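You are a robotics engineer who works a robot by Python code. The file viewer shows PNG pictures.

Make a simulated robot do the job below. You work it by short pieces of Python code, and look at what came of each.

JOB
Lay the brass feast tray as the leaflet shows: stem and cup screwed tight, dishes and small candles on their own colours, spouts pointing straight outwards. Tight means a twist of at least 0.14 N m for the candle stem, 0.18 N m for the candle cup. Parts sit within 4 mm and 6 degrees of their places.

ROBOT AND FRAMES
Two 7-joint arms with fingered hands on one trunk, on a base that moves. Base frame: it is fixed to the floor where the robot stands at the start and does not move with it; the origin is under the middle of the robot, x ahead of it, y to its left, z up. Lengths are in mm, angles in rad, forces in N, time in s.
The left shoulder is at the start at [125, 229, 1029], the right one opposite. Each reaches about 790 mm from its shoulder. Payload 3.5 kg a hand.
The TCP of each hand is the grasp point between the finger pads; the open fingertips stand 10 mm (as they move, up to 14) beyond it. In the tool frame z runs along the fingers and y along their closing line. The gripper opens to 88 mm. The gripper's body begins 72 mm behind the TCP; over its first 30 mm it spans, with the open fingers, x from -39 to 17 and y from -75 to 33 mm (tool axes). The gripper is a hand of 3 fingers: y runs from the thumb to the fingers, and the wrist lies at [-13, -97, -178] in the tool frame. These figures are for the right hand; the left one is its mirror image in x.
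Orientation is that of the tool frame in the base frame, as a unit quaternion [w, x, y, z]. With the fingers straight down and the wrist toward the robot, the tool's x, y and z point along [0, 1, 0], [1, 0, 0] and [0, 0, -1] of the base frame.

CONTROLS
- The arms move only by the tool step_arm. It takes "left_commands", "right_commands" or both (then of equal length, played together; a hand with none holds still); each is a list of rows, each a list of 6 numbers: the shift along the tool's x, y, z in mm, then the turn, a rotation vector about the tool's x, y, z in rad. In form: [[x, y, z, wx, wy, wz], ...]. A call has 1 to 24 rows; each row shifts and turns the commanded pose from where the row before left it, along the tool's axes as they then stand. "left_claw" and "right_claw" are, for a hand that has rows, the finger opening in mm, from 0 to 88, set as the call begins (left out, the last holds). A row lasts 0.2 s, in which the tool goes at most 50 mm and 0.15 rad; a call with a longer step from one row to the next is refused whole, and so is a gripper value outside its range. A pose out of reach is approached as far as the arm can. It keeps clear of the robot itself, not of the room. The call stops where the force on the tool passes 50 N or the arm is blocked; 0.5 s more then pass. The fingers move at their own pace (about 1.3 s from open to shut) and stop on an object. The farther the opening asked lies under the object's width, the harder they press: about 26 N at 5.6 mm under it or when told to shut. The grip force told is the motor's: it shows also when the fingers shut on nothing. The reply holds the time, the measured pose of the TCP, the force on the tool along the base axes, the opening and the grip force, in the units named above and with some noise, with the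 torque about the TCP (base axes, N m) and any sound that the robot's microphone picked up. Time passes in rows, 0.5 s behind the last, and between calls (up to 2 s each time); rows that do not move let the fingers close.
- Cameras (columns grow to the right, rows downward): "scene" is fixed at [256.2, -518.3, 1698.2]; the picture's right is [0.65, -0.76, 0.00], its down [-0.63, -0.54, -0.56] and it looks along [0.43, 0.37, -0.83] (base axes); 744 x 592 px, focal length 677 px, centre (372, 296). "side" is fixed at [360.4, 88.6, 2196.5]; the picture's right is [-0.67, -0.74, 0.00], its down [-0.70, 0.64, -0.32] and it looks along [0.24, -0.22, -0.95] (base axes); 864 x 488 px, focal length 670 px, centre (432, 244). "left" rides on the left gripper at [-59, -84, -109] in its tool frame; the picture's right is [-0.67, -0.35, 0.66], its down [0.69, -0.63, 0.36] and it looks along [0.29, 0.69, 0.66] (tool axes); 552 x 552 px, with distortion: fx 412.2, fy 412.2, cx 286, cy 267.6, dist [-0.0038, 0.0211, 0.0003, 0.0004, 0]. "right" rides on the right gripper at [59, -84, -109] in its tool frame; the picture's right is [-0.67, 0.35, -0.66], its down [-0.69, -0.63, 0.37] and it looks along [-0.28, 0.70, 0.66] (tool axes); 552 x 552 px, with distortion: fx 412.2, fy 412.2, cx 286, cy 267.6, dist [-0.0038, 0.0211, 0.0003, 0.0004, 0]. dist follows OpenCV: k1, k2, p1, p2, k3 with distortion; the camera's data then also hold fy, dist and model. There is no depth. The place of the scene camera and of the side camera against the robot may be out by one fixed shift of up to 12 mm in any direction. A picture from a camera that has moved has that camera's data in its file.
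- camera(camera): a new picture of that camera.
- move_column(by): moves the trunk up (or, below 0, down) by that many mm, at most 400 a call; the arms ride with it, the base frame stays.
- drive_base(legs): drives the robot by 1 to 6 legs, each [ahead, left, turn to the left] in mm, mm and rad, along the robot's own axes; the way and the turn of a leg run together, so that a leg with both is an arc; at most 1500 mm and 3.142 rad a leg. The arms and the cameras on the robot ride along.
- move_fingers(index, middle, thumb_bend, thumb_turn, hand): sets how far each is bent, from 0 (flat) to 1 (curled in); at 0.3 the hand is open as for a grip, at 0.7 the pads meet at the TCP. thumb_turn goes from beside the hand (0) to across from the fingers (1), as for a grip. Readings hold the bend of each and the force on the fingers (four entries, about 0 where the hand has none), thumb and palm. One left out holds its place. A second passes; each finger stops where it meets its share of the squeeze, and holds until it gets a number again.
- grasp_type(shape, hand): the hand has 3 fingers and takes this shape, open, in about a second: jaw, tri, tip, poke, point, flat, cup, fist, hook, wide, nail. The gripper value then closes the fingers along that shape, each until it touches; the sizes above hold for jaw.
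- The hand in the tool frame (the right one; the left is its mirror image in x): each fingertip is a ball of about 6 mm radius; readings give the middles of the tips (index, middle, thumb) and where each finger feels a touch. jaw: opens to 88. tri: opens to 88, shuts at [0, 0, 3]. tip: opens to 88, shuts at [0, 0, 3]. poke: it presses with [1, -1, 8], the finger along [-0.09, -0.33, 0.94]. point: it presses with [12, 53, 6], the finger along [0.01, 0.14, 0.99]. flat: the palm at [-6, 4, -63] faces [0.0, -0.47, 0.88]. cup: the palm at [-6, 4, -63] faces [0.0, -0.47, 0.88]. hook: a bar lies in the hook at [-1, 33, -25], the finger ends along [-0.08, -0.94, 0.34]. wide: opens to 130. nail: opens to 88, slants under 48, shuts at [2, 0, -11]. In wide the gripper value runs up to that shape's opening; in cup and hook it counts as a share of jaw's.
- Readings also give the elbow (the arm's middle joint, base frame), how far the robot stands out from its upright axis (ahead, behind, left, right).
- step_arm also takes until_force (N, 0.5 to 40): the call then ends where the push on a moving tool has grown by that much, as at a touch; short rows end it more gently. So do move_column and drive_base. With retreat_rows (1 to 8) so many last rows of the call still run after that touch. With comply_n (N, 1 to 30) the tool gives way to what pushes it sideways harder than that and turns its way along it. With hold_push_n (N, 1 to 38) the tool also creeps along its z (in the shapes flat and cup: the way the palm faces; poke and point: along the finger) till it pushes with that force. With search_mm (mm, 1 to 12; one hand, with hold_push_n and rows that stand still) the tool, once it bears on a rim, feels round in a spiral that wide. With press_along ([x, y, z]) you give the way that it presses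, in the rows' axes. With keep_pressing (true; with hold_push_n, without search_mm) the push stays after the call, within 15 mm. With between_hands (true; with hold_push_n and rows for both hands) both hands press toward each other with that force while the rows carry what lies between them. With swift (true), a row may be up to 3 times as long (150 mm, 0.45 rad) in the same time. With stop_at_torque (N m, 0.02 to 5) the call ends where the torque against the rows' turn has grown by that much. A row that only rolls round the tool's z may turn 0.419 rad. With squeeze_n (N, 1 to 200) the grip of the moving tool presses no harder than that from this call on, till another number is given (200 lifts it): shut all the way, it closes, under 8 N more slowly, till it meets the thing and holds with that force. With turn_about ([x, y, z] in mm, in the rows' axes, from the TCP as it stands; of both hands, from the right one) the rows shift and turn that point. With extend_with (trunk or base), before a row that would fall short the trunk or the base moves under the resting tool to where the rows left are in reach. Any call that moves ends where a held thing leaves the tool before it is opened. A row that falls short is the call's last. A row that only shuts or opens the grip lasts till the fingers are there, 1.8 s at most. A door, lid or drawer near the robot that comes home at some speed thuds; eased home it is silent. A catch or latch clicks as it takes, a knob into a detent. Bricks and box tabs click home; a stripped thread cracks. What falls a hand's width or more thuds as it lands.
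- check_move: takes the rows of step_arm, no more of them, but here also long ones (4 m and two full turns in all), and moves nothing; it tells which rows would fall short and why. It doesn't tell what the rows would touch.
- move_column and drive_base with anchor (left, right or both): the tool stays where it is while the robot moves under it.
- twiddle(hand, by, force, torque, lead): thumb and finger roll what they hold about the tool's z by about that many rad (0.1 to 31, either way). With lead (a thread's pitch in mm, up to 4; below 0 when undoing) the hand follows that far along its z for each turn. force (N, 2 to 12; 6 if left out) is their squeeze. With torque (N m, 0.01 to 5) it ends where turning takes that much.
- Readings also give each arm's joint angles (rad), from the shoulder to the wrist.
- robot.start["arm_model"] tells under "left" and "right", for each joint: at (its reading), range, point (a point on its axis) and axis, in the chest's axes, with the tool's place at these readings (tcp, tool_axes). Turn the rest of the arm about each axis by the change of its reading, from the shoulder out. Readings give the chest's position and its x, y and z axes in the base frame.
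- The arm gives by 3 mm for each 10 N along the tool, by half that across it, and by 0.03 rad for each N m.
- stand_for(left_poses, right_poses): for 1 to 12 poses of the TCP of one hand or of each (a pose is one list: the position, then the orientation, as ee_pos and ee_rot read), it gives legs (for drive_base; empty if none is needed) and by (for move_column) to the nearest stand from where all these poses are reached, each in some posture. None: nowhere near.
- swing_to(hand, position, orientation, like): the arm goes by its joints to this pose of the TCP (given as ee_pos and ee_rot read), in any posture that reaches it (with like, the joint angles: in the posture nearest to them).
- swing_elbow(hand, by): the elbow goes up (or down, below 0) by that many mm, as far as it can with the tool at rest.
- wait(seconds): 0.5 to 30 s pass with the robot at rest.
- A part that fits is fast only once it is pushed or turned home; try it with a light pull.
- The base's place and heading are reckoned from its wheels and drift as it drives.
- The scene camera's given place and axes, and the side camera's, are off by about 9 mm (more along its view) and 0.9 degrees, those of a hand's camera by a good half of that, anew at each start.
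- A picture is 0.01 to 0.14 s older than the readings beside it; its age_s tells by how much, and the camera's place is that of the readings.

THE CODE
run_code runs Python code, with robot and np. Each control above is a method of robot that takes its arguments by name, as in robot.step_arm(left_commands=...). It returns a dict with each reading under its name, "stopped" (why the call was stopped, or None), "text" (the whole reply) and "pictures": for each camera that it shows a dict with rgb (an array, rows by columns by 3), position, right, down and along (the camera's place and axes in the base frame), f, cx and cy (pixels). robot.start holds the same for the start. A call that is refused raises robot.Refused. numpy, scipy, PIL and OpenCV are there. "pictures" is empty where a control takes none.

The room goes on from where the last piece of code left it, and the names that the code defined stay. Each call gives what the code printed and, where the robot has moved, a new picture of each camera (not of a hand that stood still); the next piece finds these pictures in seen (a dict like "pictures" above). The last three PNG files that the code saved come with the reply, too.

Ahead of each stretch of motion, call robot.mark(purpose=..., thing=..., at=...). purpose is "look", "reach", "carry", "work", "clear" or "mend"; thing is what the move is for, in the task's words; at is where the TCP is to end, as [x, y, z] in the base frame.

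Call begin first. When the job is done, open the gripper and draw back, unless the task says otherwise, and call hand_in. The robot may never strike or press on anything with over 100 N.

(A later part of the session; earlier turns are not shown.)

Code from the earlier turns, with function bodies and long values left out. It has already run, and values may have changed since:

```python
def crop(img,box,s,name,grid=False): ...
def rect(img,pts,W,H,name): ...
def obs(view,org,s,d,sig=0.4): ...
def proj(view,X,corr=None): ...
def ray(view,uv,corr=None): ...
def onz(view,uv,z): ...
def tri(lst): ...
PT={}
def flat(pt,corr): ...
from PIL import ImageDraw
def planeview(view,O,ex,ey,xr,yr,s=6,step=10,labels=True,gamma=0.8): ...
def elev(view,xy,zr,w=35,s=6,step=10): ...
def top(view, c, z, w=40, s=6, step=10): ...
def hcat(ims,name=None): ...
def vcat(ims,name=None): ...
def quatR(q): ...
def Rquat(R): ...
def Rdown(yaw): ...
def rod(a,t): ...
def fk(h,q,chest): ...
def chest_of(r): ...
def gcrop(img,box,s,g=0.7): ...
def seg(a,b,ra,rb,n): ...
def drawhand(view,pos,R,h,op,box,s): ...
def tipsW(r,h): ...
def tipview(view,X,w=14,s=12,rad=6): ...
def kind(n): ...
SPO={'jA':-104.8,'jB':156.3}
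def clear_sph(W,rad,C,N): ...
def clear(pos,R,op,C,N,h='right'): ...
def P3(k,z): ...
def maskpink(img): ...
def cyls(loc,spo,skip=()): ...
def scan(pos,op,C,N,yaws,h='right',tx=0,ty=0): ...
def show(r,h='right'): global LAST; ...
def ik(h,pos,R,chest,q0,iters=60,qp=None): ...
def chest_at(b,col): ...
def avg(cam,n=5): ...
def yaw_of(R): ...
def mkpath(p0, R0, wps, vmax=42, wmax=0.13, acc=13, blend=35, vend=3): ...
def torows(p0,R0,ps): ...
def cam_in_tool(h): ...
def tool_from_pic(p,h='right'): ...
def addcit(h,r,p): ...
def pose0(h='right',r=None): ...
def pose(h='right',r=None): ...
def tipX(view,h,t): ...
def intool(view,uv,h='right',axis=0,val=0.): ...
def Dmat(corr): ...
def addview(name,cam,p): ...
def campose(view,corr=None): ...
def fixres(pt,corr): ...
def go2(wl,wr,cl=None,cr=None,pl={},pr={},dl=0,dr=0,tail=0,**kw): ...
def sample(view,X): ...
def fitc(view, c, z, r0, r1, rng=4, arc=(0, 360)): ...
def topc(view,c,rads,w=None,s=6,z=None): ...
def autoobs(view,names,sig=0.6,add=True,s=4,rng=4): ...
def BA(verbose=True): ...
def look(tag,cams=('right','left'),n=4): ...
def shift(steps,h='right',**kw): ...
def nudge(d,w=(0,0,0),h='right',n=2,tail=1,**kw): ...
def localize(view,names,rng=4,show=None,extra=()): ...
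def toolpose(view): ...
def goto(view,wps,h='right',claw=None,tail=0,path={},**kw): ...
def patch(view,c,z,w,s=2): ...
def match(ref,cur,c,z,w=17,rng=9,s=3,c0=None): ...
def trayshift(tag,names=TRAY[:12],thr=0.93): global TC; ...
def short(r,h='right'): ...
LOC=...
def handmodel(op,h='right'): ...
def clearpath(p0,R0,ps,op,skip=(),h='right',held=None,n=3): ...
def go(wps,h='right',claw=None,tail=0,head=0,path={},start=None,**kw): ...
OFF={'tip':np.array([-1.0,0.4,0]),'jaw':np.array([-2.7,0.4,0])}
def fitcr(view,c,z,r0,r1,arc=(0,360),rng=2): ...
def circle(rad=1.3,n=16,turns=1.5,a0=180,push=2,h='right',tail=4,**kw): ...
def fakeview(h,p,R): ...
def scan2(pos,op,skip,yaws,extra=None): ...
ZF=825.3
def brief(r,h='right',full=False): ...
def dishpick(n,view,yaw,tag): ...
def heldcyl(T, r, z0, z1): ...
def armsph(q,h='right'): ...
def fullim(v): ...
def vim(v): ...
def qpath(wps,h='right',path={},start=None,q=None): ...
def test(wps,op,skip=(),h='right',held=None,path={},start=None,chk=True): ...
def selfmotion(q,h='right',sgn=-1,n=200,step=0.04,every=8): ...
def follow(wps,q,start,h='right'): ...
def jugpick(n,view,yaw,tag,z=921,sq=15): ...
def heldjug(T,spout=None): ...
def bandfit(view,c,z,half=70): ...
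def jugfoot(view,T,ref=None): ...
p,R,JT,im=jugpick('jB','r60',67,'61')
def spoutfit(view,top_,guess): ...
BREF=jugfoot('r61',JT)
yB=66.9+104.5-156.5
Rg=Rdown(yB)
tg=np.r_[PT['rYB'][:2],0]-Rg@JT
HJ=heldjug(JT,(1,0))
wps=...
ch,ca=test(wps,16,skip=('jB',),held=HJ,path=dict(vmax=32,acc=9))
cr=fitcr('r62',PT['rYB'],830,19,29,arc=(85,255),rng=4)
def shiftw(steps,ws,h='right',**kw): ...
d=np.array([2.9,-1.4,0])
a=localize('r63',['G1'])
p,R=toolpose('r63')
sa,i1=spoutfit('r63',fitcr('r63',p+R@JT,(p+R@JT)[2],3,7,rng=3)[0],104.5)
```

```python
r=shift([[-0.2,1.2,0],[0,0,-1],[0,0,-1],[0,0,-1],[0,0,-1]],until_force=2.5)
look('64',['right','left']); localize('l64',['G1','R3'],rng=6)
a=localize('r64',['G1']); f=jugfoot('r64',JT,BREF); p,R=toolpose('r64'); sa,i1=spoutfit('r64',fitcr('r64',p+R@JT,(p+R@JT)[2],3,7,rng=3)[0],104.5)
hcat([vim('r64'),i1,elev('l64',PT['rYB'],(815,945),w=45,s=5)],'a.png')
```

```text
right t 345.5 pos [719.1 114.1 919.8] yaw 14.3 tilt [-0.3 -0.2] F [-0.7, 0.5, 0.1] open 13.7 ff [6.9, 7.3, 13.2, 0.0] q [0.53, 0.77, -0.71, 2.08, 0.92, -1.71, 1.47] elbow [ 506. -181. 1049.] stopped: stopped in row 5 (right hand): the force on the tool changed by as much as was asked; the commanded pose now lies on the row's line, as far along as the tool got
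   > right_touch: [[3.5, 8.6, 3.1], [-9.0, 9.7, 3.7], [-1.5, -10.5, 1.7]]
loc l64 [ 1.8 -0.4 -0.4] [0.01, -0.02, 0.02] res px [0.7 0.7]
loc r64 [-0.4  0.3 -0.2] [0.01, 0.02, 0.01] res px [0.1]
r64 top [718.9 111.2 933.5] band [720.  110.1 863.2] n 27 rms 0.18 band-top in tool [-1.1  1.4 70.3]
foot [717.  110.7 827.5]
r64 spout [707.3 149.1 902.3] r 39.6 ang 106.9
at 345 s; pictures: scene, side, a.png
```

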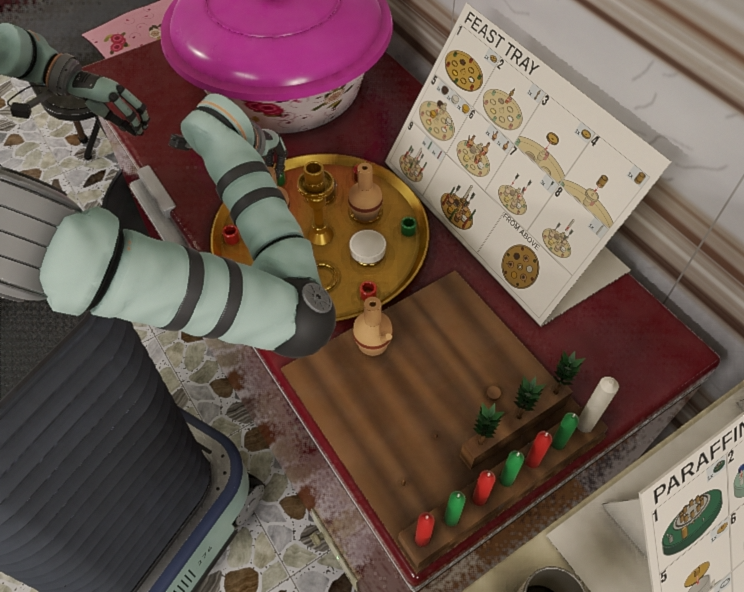

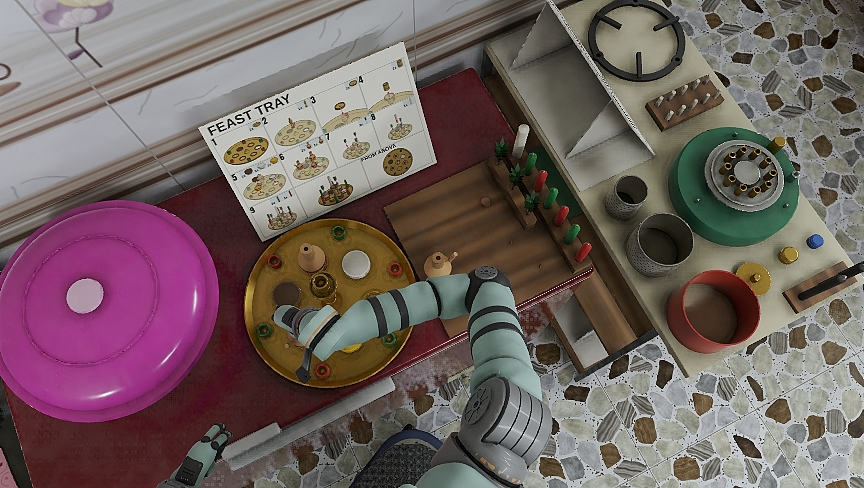

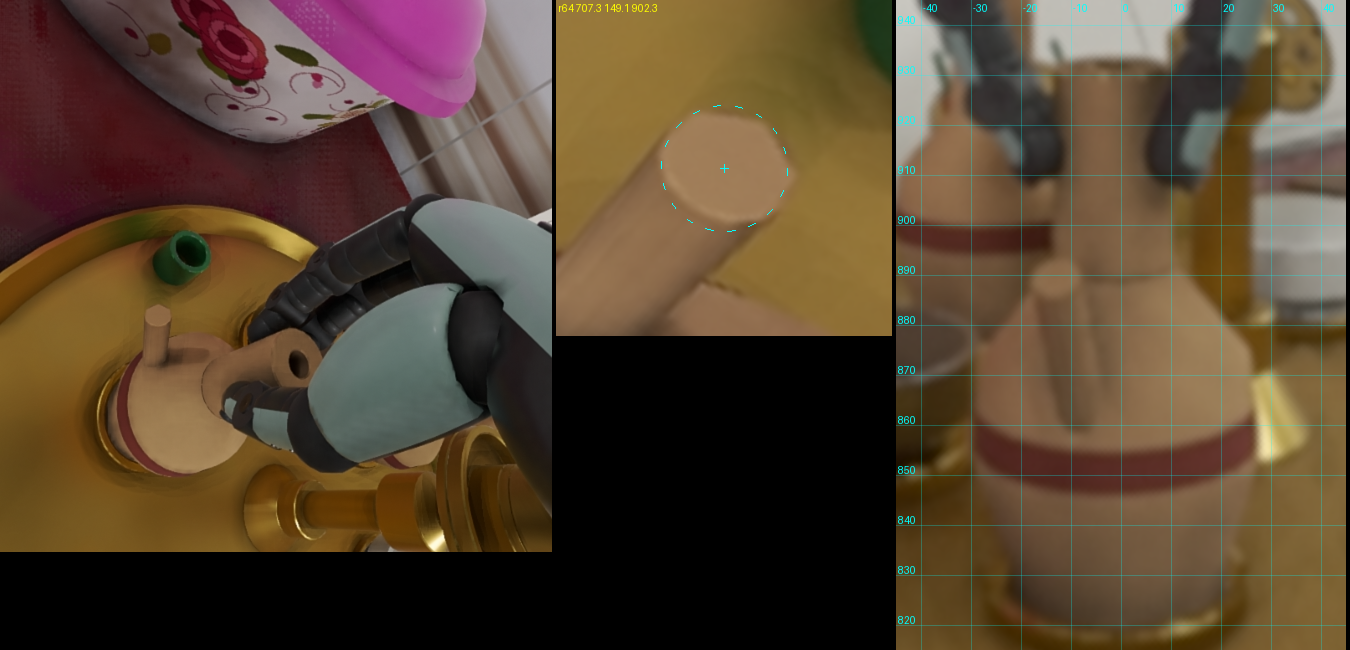

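```python
LOC['jB']=P3('rYB',ZF); SPO['jB']=105.5
ims=[]
for v in ('r45','r46','r52','sc60','sd60'):
    try:
        t=fitcr(v,PT['jA'],936,3,14,rng=3)[0] if v in('r45','sc60','sd60') else PT['jA']; a,i=spoutfit(v,t,-104.8); ims+= [topc(v,t,[4.5,12],s=8),i]; print(t)
    except Exception as e: print(v,e)
hcat(ims[:4]+ims[6:],'a.png')
p,R=pose(); Rg=Rdown(0); tg=np.r_[PT['jA'][:2],0]-Rg@OFF['jaw']
wps=[(p+[0,0,35],R,15),(np.r_[p[:2]+[-30,-5],962],R,25),(np.r_[650,30,950],Rdown(25),40),(np.r_[640,-100,962],Rdown(12),30),(tg+[0,0,962],Rg)]
test(wps,44,skip=('jB',)); qpath(wps)
```

```text
r45 spout [ 628.6 -219.4  904.8] r 38.9 ang -104.0
[ 638.  -181.7  936. ]
r46 spout [ 632.3 -217.1  904.7] r 35.9 ang -100.8
[ 639.  -181.9  935.9]
r52 spout [ 624.6 -224.7  904.7] r 45.2 ang -108.6
[ 639.  -181.9  935.9]
sc60 spout [ 627.  -219.   904.8] r 38.6 ang -107.8
[ 638.8 -182.3  936. ]
sd60 spout [ 628.5 -220.6  904.8] r 40.0 ang -104.9
[ 638.8 -182.   936. ]
13 rows; hand 20.5 ('pan', 'sph19', 'row', 5) | arm (100.8, 'jA', 0) True q [-0.71, 1.48, 0.32, 2.25, 1.02, -0.92, 1.18] elbow [ 310. -332. 1236.]
every row is in reach
0 [719. 114. 927.] 14 [0.54, 0.77, -0.7, 2.09, 0.95, -1.73, 1.47] True [ 511. -178. 1053.]
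1 [718. 114. 946.] 14 [0.57, 0.78, -0.68, 2.12, 1.01, -1.79, 1.5] True [ 517. -179. 1060.]
2 [694. 108. 960.] 15 [0.54, 0.82, -0.66, 2.23, 1.07, -1.88, 1.57] True [ 511. -189. 1063.]
3 [673.  76. 957.] 19 [0.43, 0.95, -0.6, 2.33, 1.06, -1.74, 1.45] True [ 482. -228. 1076.]
4 [657.  41. 953.] 22 [0.29, 1.09, -0.52, 2.38, 1.04, -1.54, 1.3] True [ 449. -264. 1098.]
5 [648.   4. 953.] 22 [0.15, 1.22, -0.41, 2.41, 1.03, -1.37, 1.22] True [ 418. -292. 1128.]
6 [645. -35. 956.] 19 [-0.0, 1.34, -0.29, 2.41, 1.03, -1.25, 1.21] True [ 392. -311. 1160.]
7 [642. -73. 959.] 15 [-0.19, 1.45, -0.14, 2.39, 1.01, -1.11, 1.21] True [ 369. -324. 1195.]
8 [ 640. -111.  962.] 10 [-0.42, 1.52, 0.04, 2.35, 0.99, -0.98, 1.21] True [ 348. -329. 1225.]
9 [ 639. -143.  962.] 6 [-0.58, 1.52, 0.19, 2.31, 0.99, -0.93, 1.21] True [ 330. -331. 1236.]
10 [ 639. -165.  962.] 2 [-0.67, 1.5, 0.27, 2.28, 1.01, -0.92, 1.19] True [ 318. -332. 1237.]
11 [ 639. -177.  962.] 0 [-0.71, 1.48, 0.31, 2.26, 1.02, -0.92, 1.18] True [ 311. -332. 1236.]
12 [ 639. -180.  962.] 0 [-0.71, 1.48, 0.32, 2.25, 1.02, -0.92, 1.18] True [ 310. -332. 1236.]
at 345 s; pictures: scene, side
```

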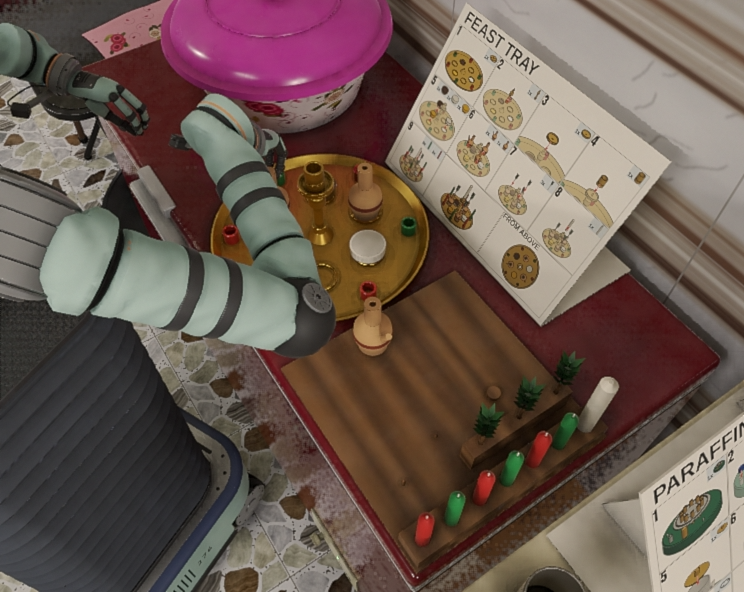

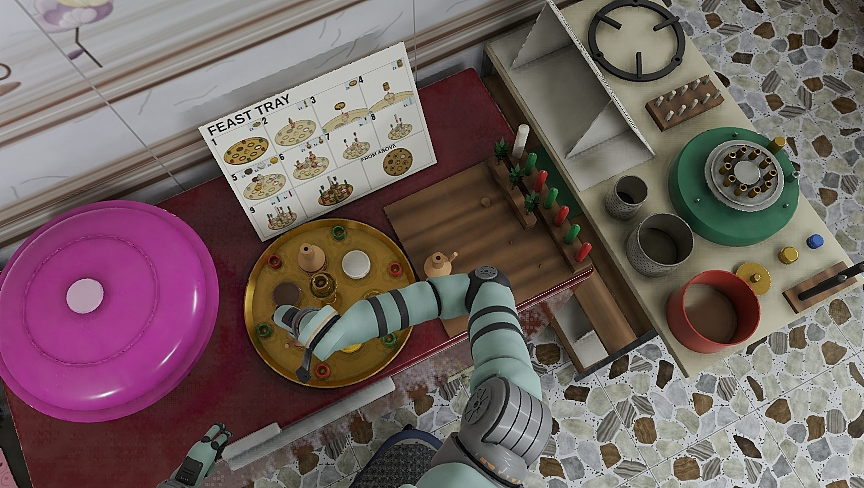

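```python
robot.mark(purpose='clear',thing='spouted jug',at=[float(p[0]),float(p[1]),960.])
r=robot.step_arm(right_commands=[[0]*6],right_claw=44); brief(r)
robot.mark(purpose='reach',thing='second spouted jug',at=[float(tg[0]),float(tg[1]),921.])
r=go(wps,tail=1)
look('65',['right','left','scene','side']); a=localize('r65',['jA'],rng=6)
print(toolpose('r65')[0]); localize('l65',['G1','R3'],rng=6)
ims=[a]
for v in('sc65','sd65'):
    t=fitcr(v,P3('rYB',931.3),931.3,3,14,rng=3)[0]; print(t); sa,i=spoutfit(v,t,104.5); ims+=[topc(v,P3('rYB',931.3),[4.5,12],w=30,s=4),i]
hcat(ims+[elev('l65',PT['rYB'],(815,945),w=45,s=4)],'a.png')
```

```text
right t 346.9 pos [718.6 114.4 919.3] yaw 14.3 tilt [-0.4 -0.2] F [-0.14, -0.14, 0.28] open 43.0 ff [0.0, 0.0, 0.0, 0.0] q [0.53, 0.76, -0.71, 2.08, 0.92, -1.71, 1.47] elbow [ 506. -181. 1049.] stopped: None
right t 350.1 pos [ 637.5 -180.   961.3] yaw -0.2 tilt [-0.1  0.1] F [-0.3, 0.1, -0.2] open 43.4 ff [0.0, 0.1, 0.0, 0.0] q [-0.68, 1.43, 0.3, 2.26, 1.03, -0.96, 1.16] elbow [ 304. -336. 1227.] stopped: None
loc r65 [-0.1 -1.   0.2] [-0.02, -0.0, -0.01] res px [0.1]
[ 637.3 -181.1  961.6]
loc l65 [ 1.7 -0.3 -0.3] [0.01, -0.01, 0.03] res px [0.5 0.5]
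[718.8 111.5 931.3]
sc65 spout [707.8 150.  900.1] r 40.1 ang 106.0
[719.  110.7 931.3]
sd65 spout [707.3 148.6 900.1] r 39.7 ang 107.2
at 350 s; pictures: scene, right, side, a.png
```

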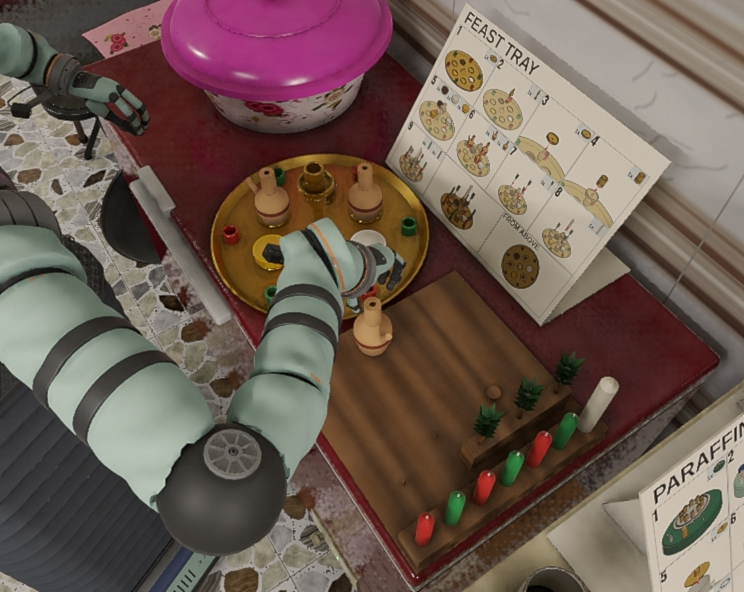

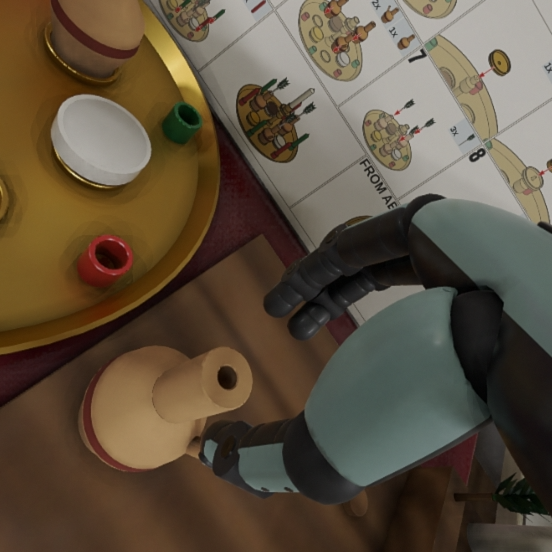

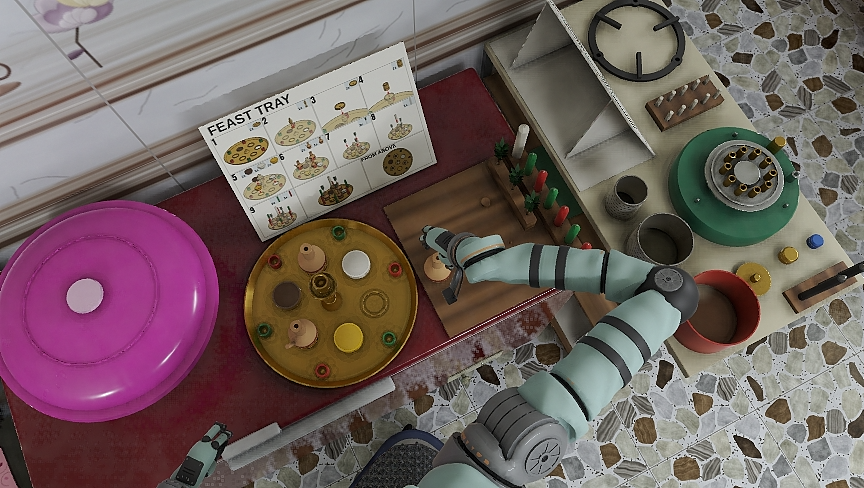

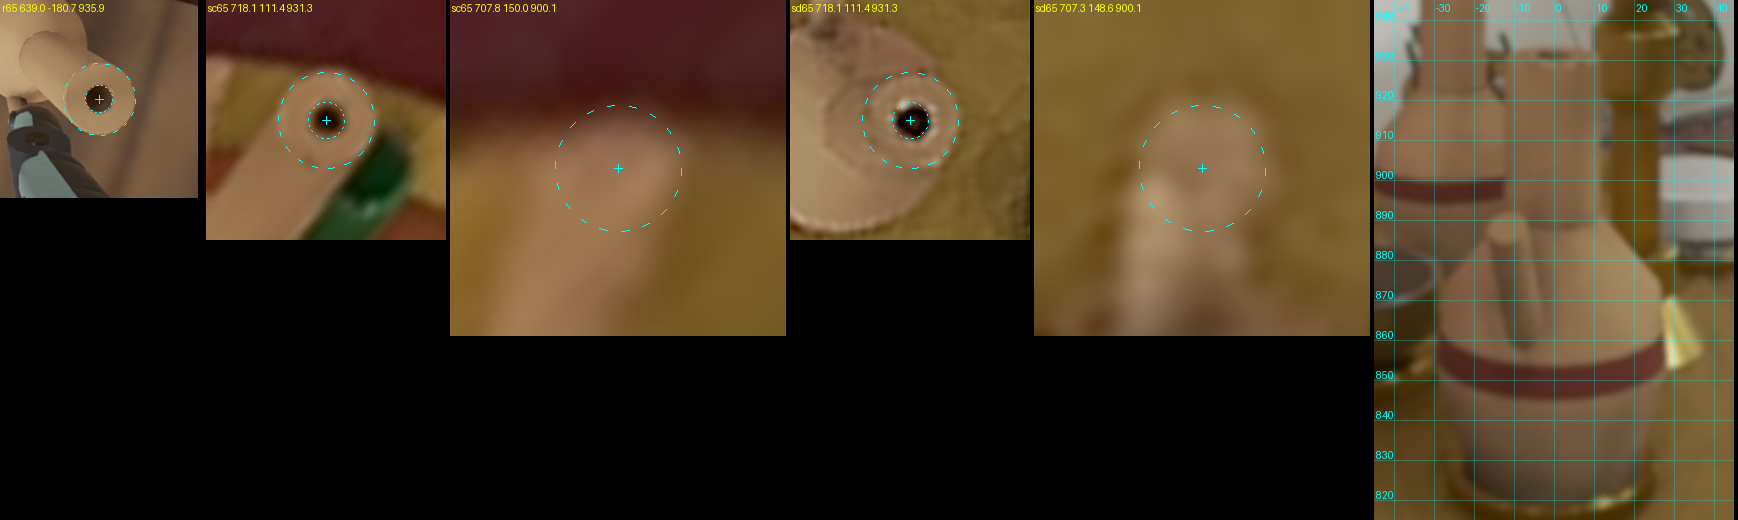

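```python
p,R,JT,im=jugpick('jA','r65',0,'66'); im.save('a.png')
REFV=R.T@np.array([0,0,-1.]); BREF=jugfoot('r66',JT)
yA=yaw_of(R)-135.5+104.5; Rg=Rdown(yA); tg=np.r_[PT['rWY'][:2],0]-Rg@JT; tg[2]=0
HJ=heldjug(JT,(-0.97,-0.25))
wps=[(p+[0,0,25],R,12),(np.r_[p[:2]+[6,30],962],Rdown(-5),25),(tg+[-3,-12,962],Rg,20),(tg+[0,0,934],Rg)]
test(wps[:-1]+[(tg+[0,0,916],Rg)],16,skip=('jA',),held=HJ,path=dict(vmax=28,acc=9)); qpath(wps,path=dict(vmax=28,acc=9))
```

```text
right t 351.7 pos [ 638.7 -178.8  918. ] yaw -0.2 tilt [-0.1 -0. ] F [0.4, -0.1, 0.2] open 43.4 ff [0.0, 0.1, 0.0, 0.0] q [-0.54, 1.36, 0.09, 2.2, 0.9, -0.94, 1.16] elbow [ 309. -327. 1189.] stopped: None
right t 353.4 pos [ 638.6 -178.9  918.1] yaw -0.2 tilt [-0.1 -0. ] F [0.19, -0.18, 0.04] open 17.8 ff [4.6, 4.2, 7.9, 0.1] q [-0.54, 1.36, 0.09, 2.2, 0.9, -0.94, 1.16] elbow [ 309. -327. 1189.] stopped: None
   > right_touch: [[2.9, 10.1, 2.8], [-7.0, 11.1, 2.8], [1.3, -11.6, 1.9]]
jug top [ 637.2 -181.4  935.9] 4.450000000000001 11.950000000000008 in tool [ -2.4  -1.4 -17.9]
r66 top [ 637.2 -181.5  935.9] band [ 639.2 -183.4  865.6] n 30 rms 0.09 band-top in tool [-1.9  2.2 70.3]
11 rows; hand 28.7 ('R2', 'held', 'row', 5) | arm (116.7, 'cup', 10) True q [0.29, 0.99, -0.59, 2.24, 1.05, -2.15, 2.33] elbow [ 448. -248. 1076.]
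every row is in reach
0 [ 639. -179.  923.] 0 [-0.54, 1.37, 0.09, 2.19, 0.91, -0.93, 1.16] True [ 308. -329. 1195.]
1 [ 639. -178.  936.] 0 [-0.57, 1.4, 0.15, 2.22, 0.95, -0.94, 1.17] True [ 309. -331. 1206.]
2 [ 641. -166.  951.] -2 [-0.54, 1.42, 0.16, 2.27, 0.97, -1.04, 1.28] True [ 316. -331. 1209.]
3 [ 647. -143.  960.] -7 [-0.39, 1.42, 0.05, 2.33, 0.98, -1.23, 1.48] True [ 337. -329. 1201.]
4 [ 654. -120.  962.] -13 [-0.17, 1.39, -0.13, 2.37, 1.01, -1.46, 1.72] True [ 366. -322. 1181.]
5 [661. -96. 962.] -19 [0.03, 1.3, -0.28, 2.38, 1.06, -1.74, 1.94] True [ 396. -308. 1152.]
6 [669. -72. 962.] -25 [0.19, 1.18, -0.4, 2.37, 1.15, -2.01, 2.17] True [ 426. -286. 1123.]
7 [675. -52. 957.] -30 [0.29, 1.08, -0.49, 2.33, 1.21, -2.21, 2.34] True [ 448. -264. 1101.]
8 [678. -43. 945.] -31 [0.31, 1.03, -0.53, 2.3, 1.18, -2.24, 2.38] True [ 452. -254. 1089.]
9 [678. -39. 936.] -31 [0.31, 1.01, -0.55, 2.28, 1.14, -2.23, 2.37] True [ 452. -250. 1083.]
10 [679. -38. 934.] -31 [0.31, 1.01, -0.56, 2.28, 1.13, -2.22, 2.37] True [ 452. -249. 1082.]
at 353 s; pictures: scene, right, side, a.png
```

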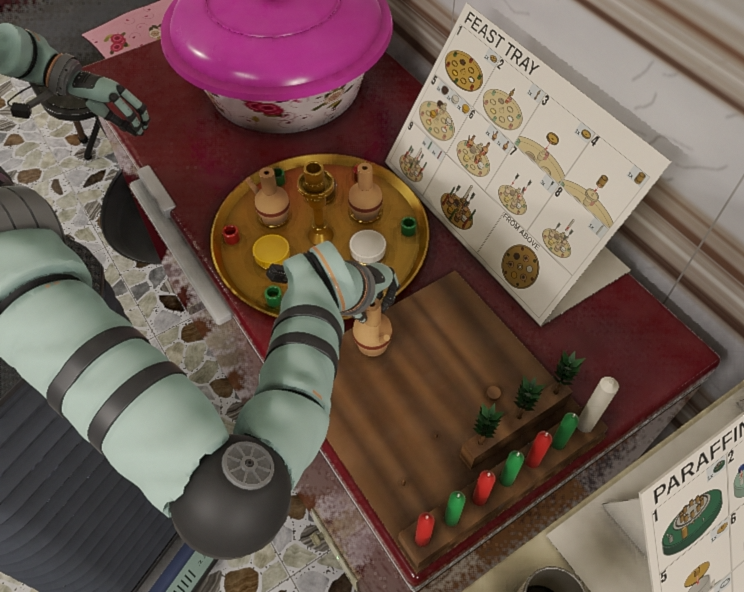

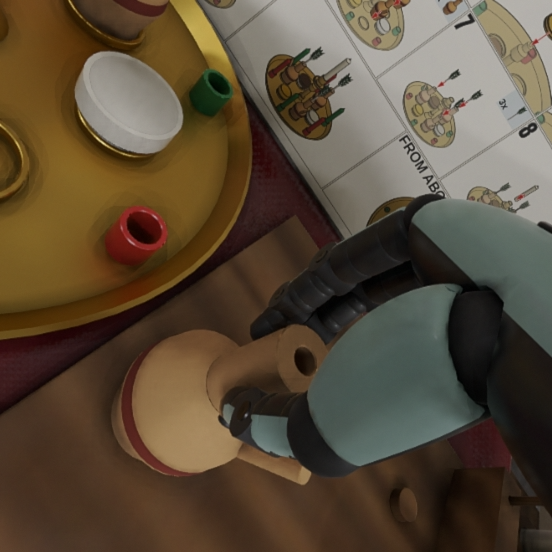

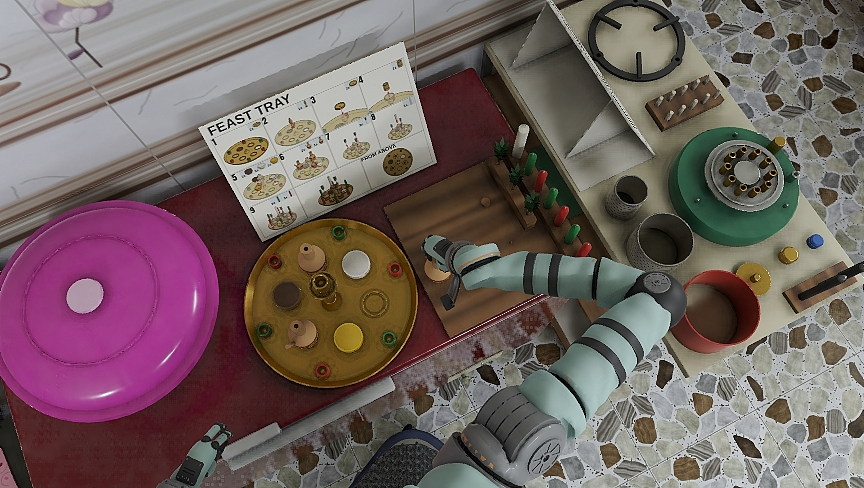

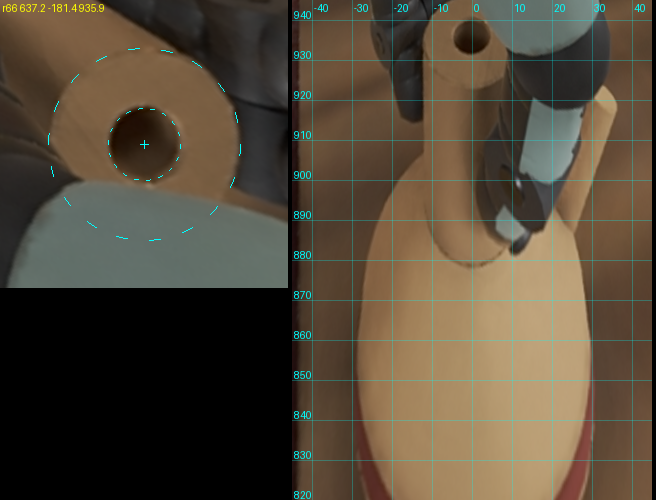

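```python
Rg=Rdown(-32); tg=np.r_[PT['rWY'][:2],0]-Rg@JT; tg[2]=0
wps=[(p+[0,0,25],R,12),(np.r_[p[:2]+[6,30],960],Rdown(-5),25),(tg+[-3,-12,960],Rg,20),(tg+[0,0,930],Rg)]
ch,ca=test(wps,16,skip=('jA',),held=HJ,path=dict(vmax=28,acc=9)); assert ch>15 and ca>15
robot.mark(purpose='carry',thing='second spouted jug',at=[float(tg[0]),float(tg[1]),913.])
r=go(wps,tail=2,path=dict(vmax=28,acc=9))
look('67',['right','left','scene','side']); localize('l67',['G1','R3'],rng=6)
f=jugfoot('r67',JT,BREF)
cr=fitcr('r67',PT['rWY'],830,19,29,arc=(38,208),rng=4); print('ring',cr,PT['rWY'])
hcat([topc('r67',cr[0],[23.5,26],s=6),elev('l67',PT['rWY'],(815,960),w=45,s=4),elev('sc67',PT['rWY'],(815,960),w=45,s=4)],'a.png')
```

```text
11 rows; hand 26.9 ('R2', 'held', 'row', 5) | arm (124.8, 'cup', 10) True q [0.31, 0.99, -0.56, 2.27, 1.12, -2.23, 2.38] elbow [ 451. -247. 1078.]
every row is in reach
right t 356.1 pos [679.  -35.4 932.5] yaw -31.6 tilt [ 0.4 -0.3] F [0.3, 0.13, -1.49] open 16.2 ff [7.5, 7.1, 12.1, 0.0] q [0.3, 0.98, -0.55, 2.29, 1.13, -2.27, 2.39] elbow [ 448. -245. 1076.] stopped: None
   > right_touch: [[4.1, 9.2, 2.8], [-6.8, 10.5, 3.0], [0.8, -11.2, 1.6]]
loc l67 [ 1.3 -0.9  0. ] [-0.02, -0.03, 0.0] res px [0.7 0.6]
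r67 top [676.5 -37.5 950.4] band [679.  -37.8 880.1] n 29 rms 0.18 band-top in tool [ 1.1  1.6 70.3]
foot [679.2 -33.8 844.4]
ring (array([676.7, -38.1, 830. ]), np.float64(25.150000000000087), np.float64(26.0500000000001)) [676.3 -39.2 830. ]
at 356 s; pictures: scene, right, side, a.png
```

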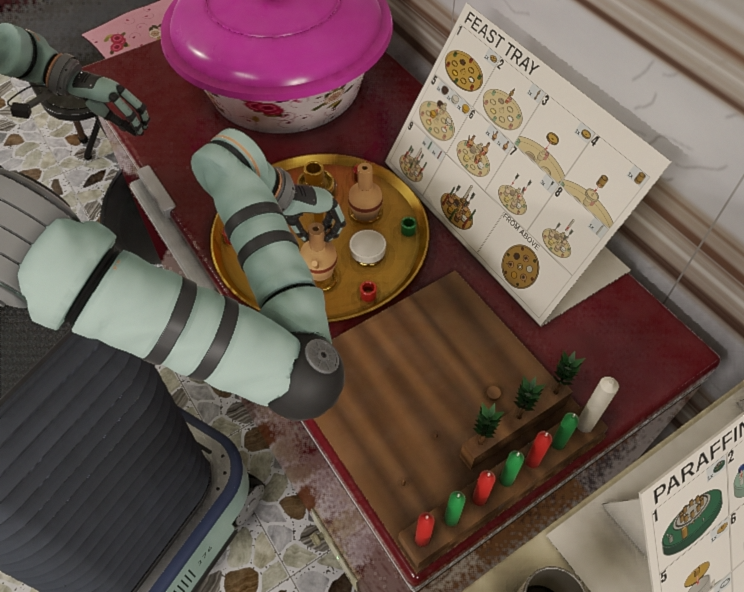

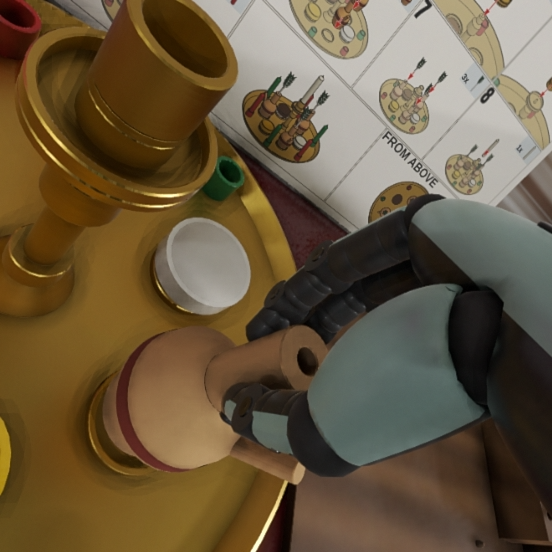

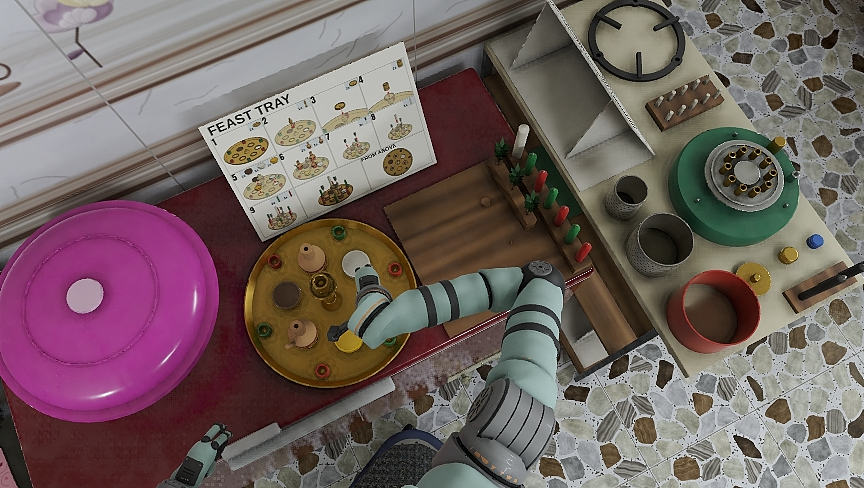

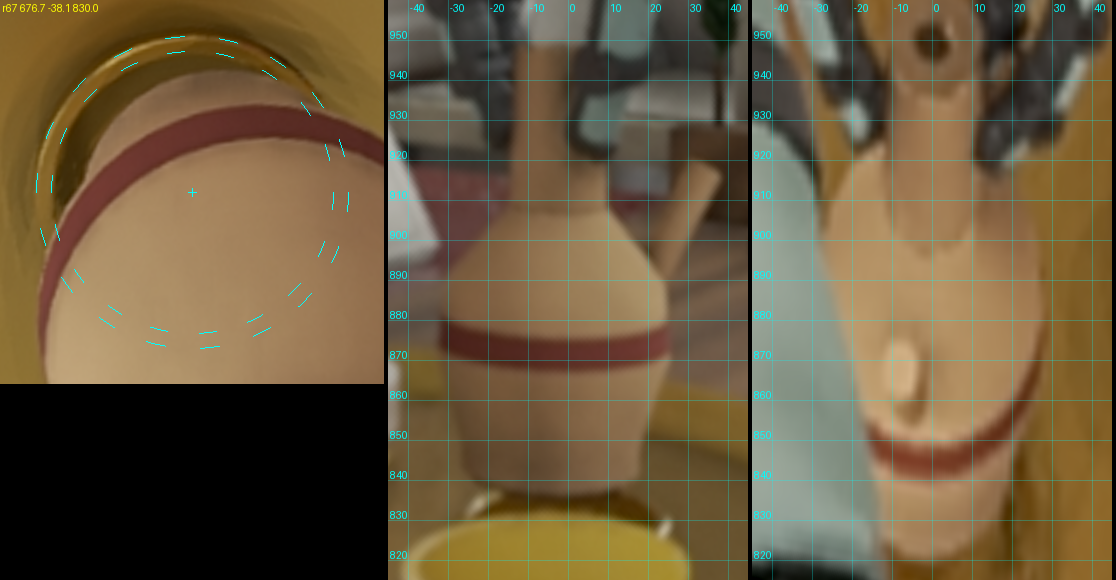

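```python
ims=[]
def plan(v,c,z,a):
    im=top(v,c,z,50,6,10); d=ImageDraw.Draw(im)
    for da,col in((0,'cyan'),(-6,'red'),(6,'red')):
        t=np.radians(a+da); d.line([300+150*np.cos(t),300-150*np.sin(t),300+290*np.cos(t),300-290*np.sin(t)],fill=col)
    return im
p,R=toolpose('r67'); t=fitcr('r67',p+R@JT,(p+R@JT)[2],3,7,rng=3)[0]; ts=fitcr('sc67',t,t[2],3,14,rng=3)[0]; print(t,ts)
off=np.array([0.8,1.1,0])
hcat([plan('sc67',ts+off,t[2]-31.2-1.2,-135.5),plan('r67',t+off,t[2]-31.2-1.2,-135.5),plan('r66',np.array([637.2,-181.5,0]),904.7,-104.5)],'a.png')
```

```text
[676.5 -37.5 950.4] [675.5 -39.9 950.4]
at 356 s; pictures: a.png
```

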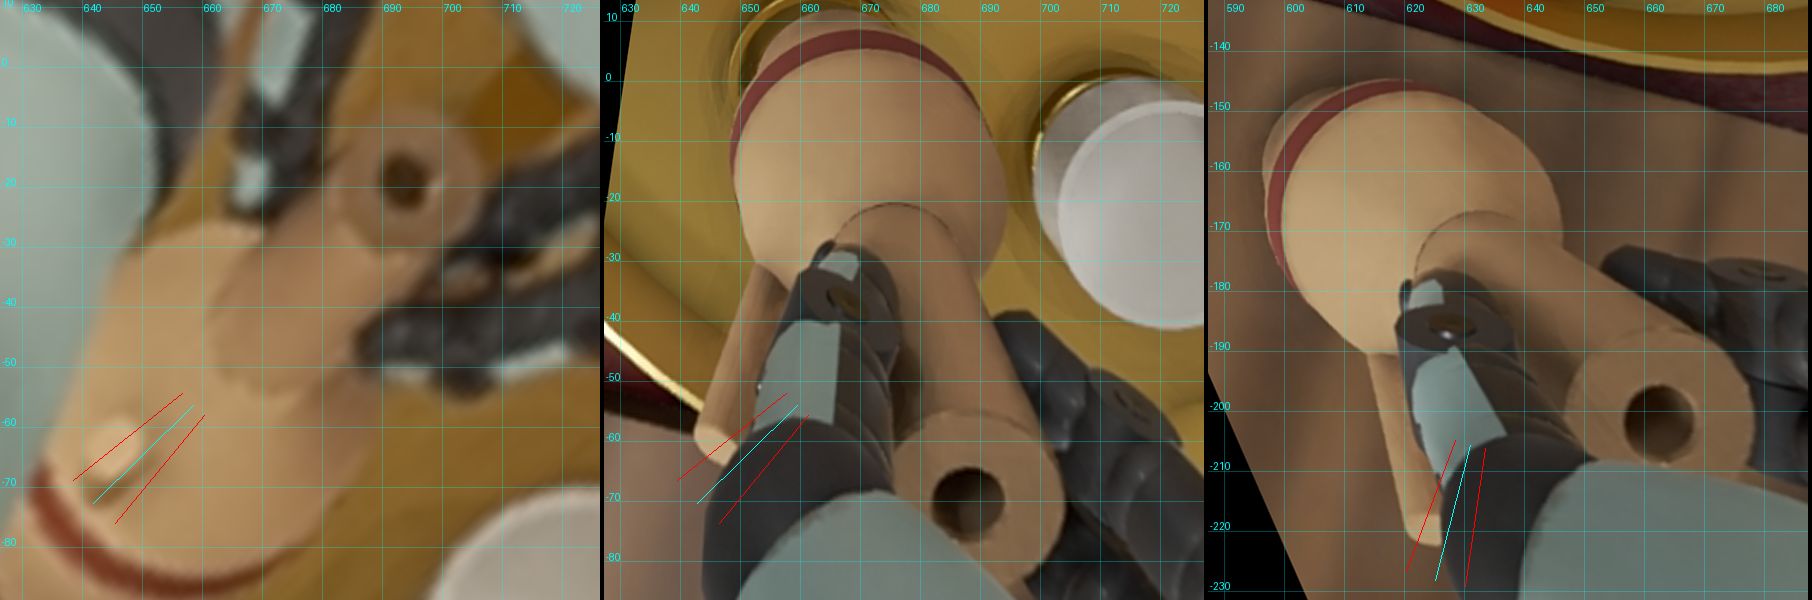

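```python
print(campose('l67')[0],campose('sc67')[0])
def rayelev(view,xy,u,z):
    p_,_=campose(view); d=np.array([xy[0]-p_[0],xy[1]-p_[1],0]); d/=np.linalg.norm(d); ex=np.array([d[1],-d[0],0]); return p_,np.r_[xy[:2],0]+ex*u+[0,0,z]
def hit(view,X,z):
    p_,_=campose(view); return p_+(X-p_)*(z-p_[2])/(X[2]-p_[2])
def tri3(rays):
    A=np.zeros((3,3));b=np.zeros(3)
    for p_,X in rays:
        d=(X-p_)/np.linalg.norm(X-p_); M=np.eye(3)-np.outer(d,d); A+=M;b+=M@p_
    return np.linalg.solve(A,b)
hcat([elev('l67',PT['rWY'],(880,960),w=45,s=9,step=5),elev('sc67',PT['rWY'],(850,965),w=30,s=7,step=5)],'a.png')
tip=tri3([rayelev('l67',PT['rWY'],34.5,917.5),rayelev('sc67',PT['rWY'],-8,868)]); tp=tri3([rayelev('l67',PT['rWY'],-2,949.5),rayelev('sc67',PT['rWY'],0,949.5)]); print(tip,tp,tip-tp-off,np.degrees(np.arctan2(*(tip-tp-off)[1::-1])))
```

```text
[536.5 410.1 998.5] [ 256.2 -523.7 1705.7]
[646.5 -61.8 915.5] [677.4 -38.5 949.1] [-31.8 -24.5 -33.6] -142.4191221511448
at 356 s; pictures: a.png
```

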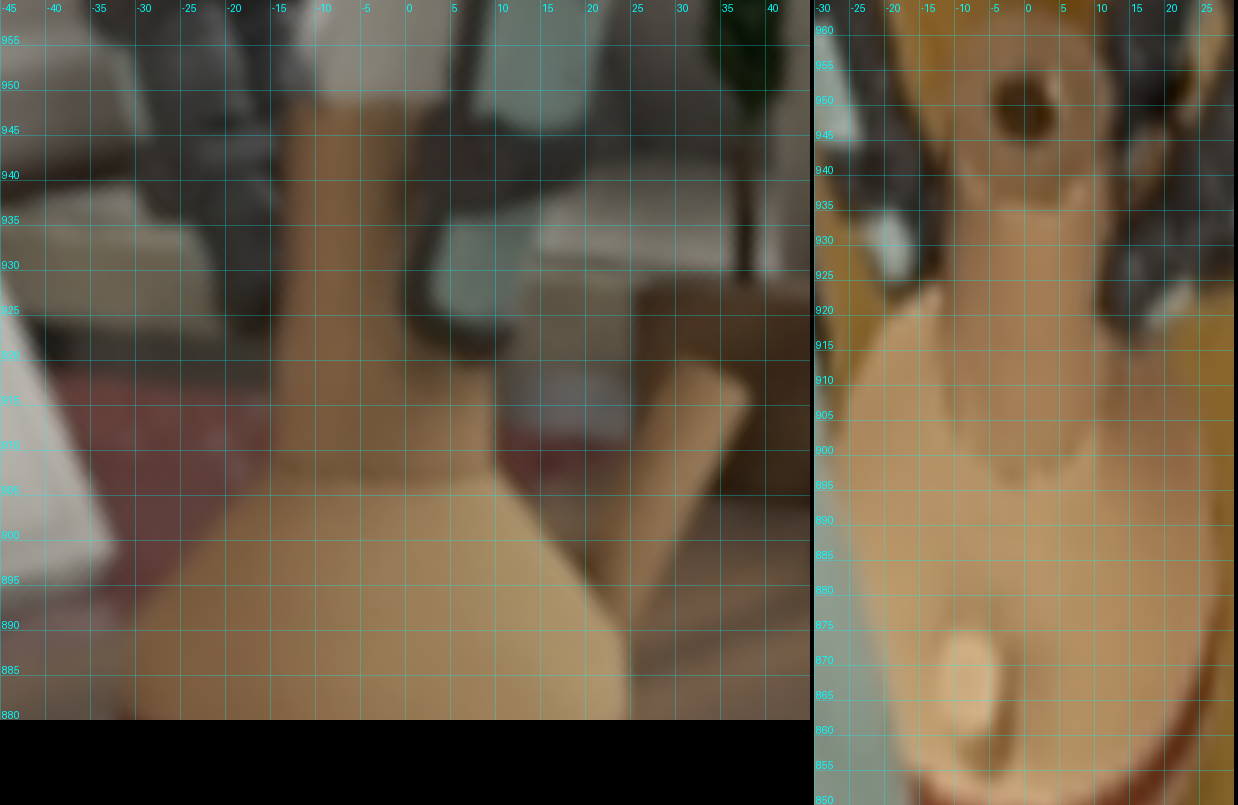

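```python
def plan(v,c,z,a,s=6):
    im=top(v,c,z,50,s,0); d=ImageDraw.Draw(im); m=50*s
    for da,col in((0,'cyan'),(-6,'red'),(6,'red')):
        t=np.radians(a+da); d.line([m+25*s*np.cos(t),m-25*s*np.sin(t),m+48*s*np.cos(t),m-48*s*np.sin(t)],fill=col)
    d.text((2,2),v,fill='yellow'); return im
ims=[plan(v,fitcr(v,PT['jA'],936,3,14,rng=3)[0],904.8,-104.5) for v in('r45','sc60','sd60')]
hcat(ims,'a.png')
```

```text
at 356 s; pictures: a.png
```

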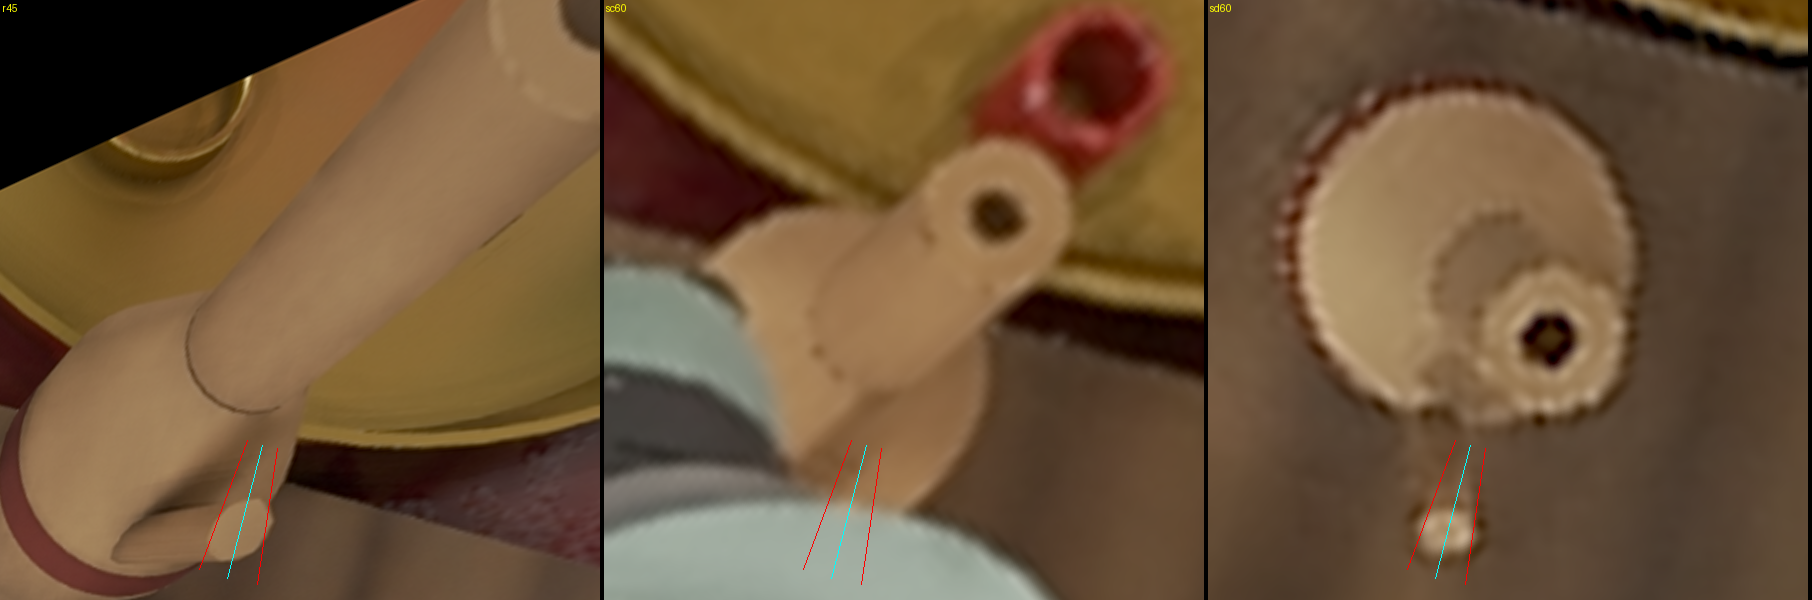

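```python
d=np.array([-3.2,-3.9,0])
r=shiftw([d*.4+[0,0,-3],d*.4+[0,0,-3],d*.2+[0,0,-3],[0,0,-3],[0,0,-2],[0,0,-1.5],[0,0,-1.5],[0,0,-1.5],[0,0,-1],[0,0,-1]],[2.2,2.2,1.1],until_force=3)
look('68',['right','left','scene']); localize('l68',['G1','R3'],rng=6)
a=localize('r68',['G2']); f=jugfoot('r68',JT,BREF); p,R=toolpose('r68'); t=fitcr('r68',p+R@JT,(p+R@JT)[2],3,7,rng=3)[0]; ts=fitcr('sc68',t,t[2],3,14,rng=3)[0]; off=(f-t)*.3; off[2]=0
hcat([a,plan('sc68',ts+off,t[2]-32,-135.5,5),plan('r68',t+off,t[2]-32,-135.5,5),elev('l68',PT['rWY'],(815,945),w=45,s=4)],'a.png')
```

```text
right t 358.5 pos [675.4 -41.2 914.7] yaw -26.3 tilt [0.4 0.1] F [0.3, 0.0, -0.3] open 16.6 ff [7.2, 8.3, 13.2, 0.0] q [0.25, 1.03, -0.57, 2.28, 0.98, -2.04, 2.22] elbow [ 438. -260. 1084.] stopped: stopped in row 9 (right hand): the force on the tool changed by as much as was asked; the commanded pose now lies on the row's line, as far along as the tool got
   > right_touch: [[2.8, 8.4, 2.4], [-8.4, 9.9, 3.1], [-0.6, -11.9, 1.5]]
loc l68 [ 1.2 -1.   0. ] [-0.02, -0.03, -0.0] res px [0.7 0.5]
loc r68 [1.3 0.5 0.7] [-0.0, -0.06, 0.04] res px [0.3]
r68 top [674.2 -43.3 933.3] band [676.2 -43.5 863. ] n 30 rms 0.18 band-top in tool [ 0.4  1.4 70.3]
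foot [675.8 -39.6 827.3]
at 358 s; pictures: scene, right, side, a.png
```

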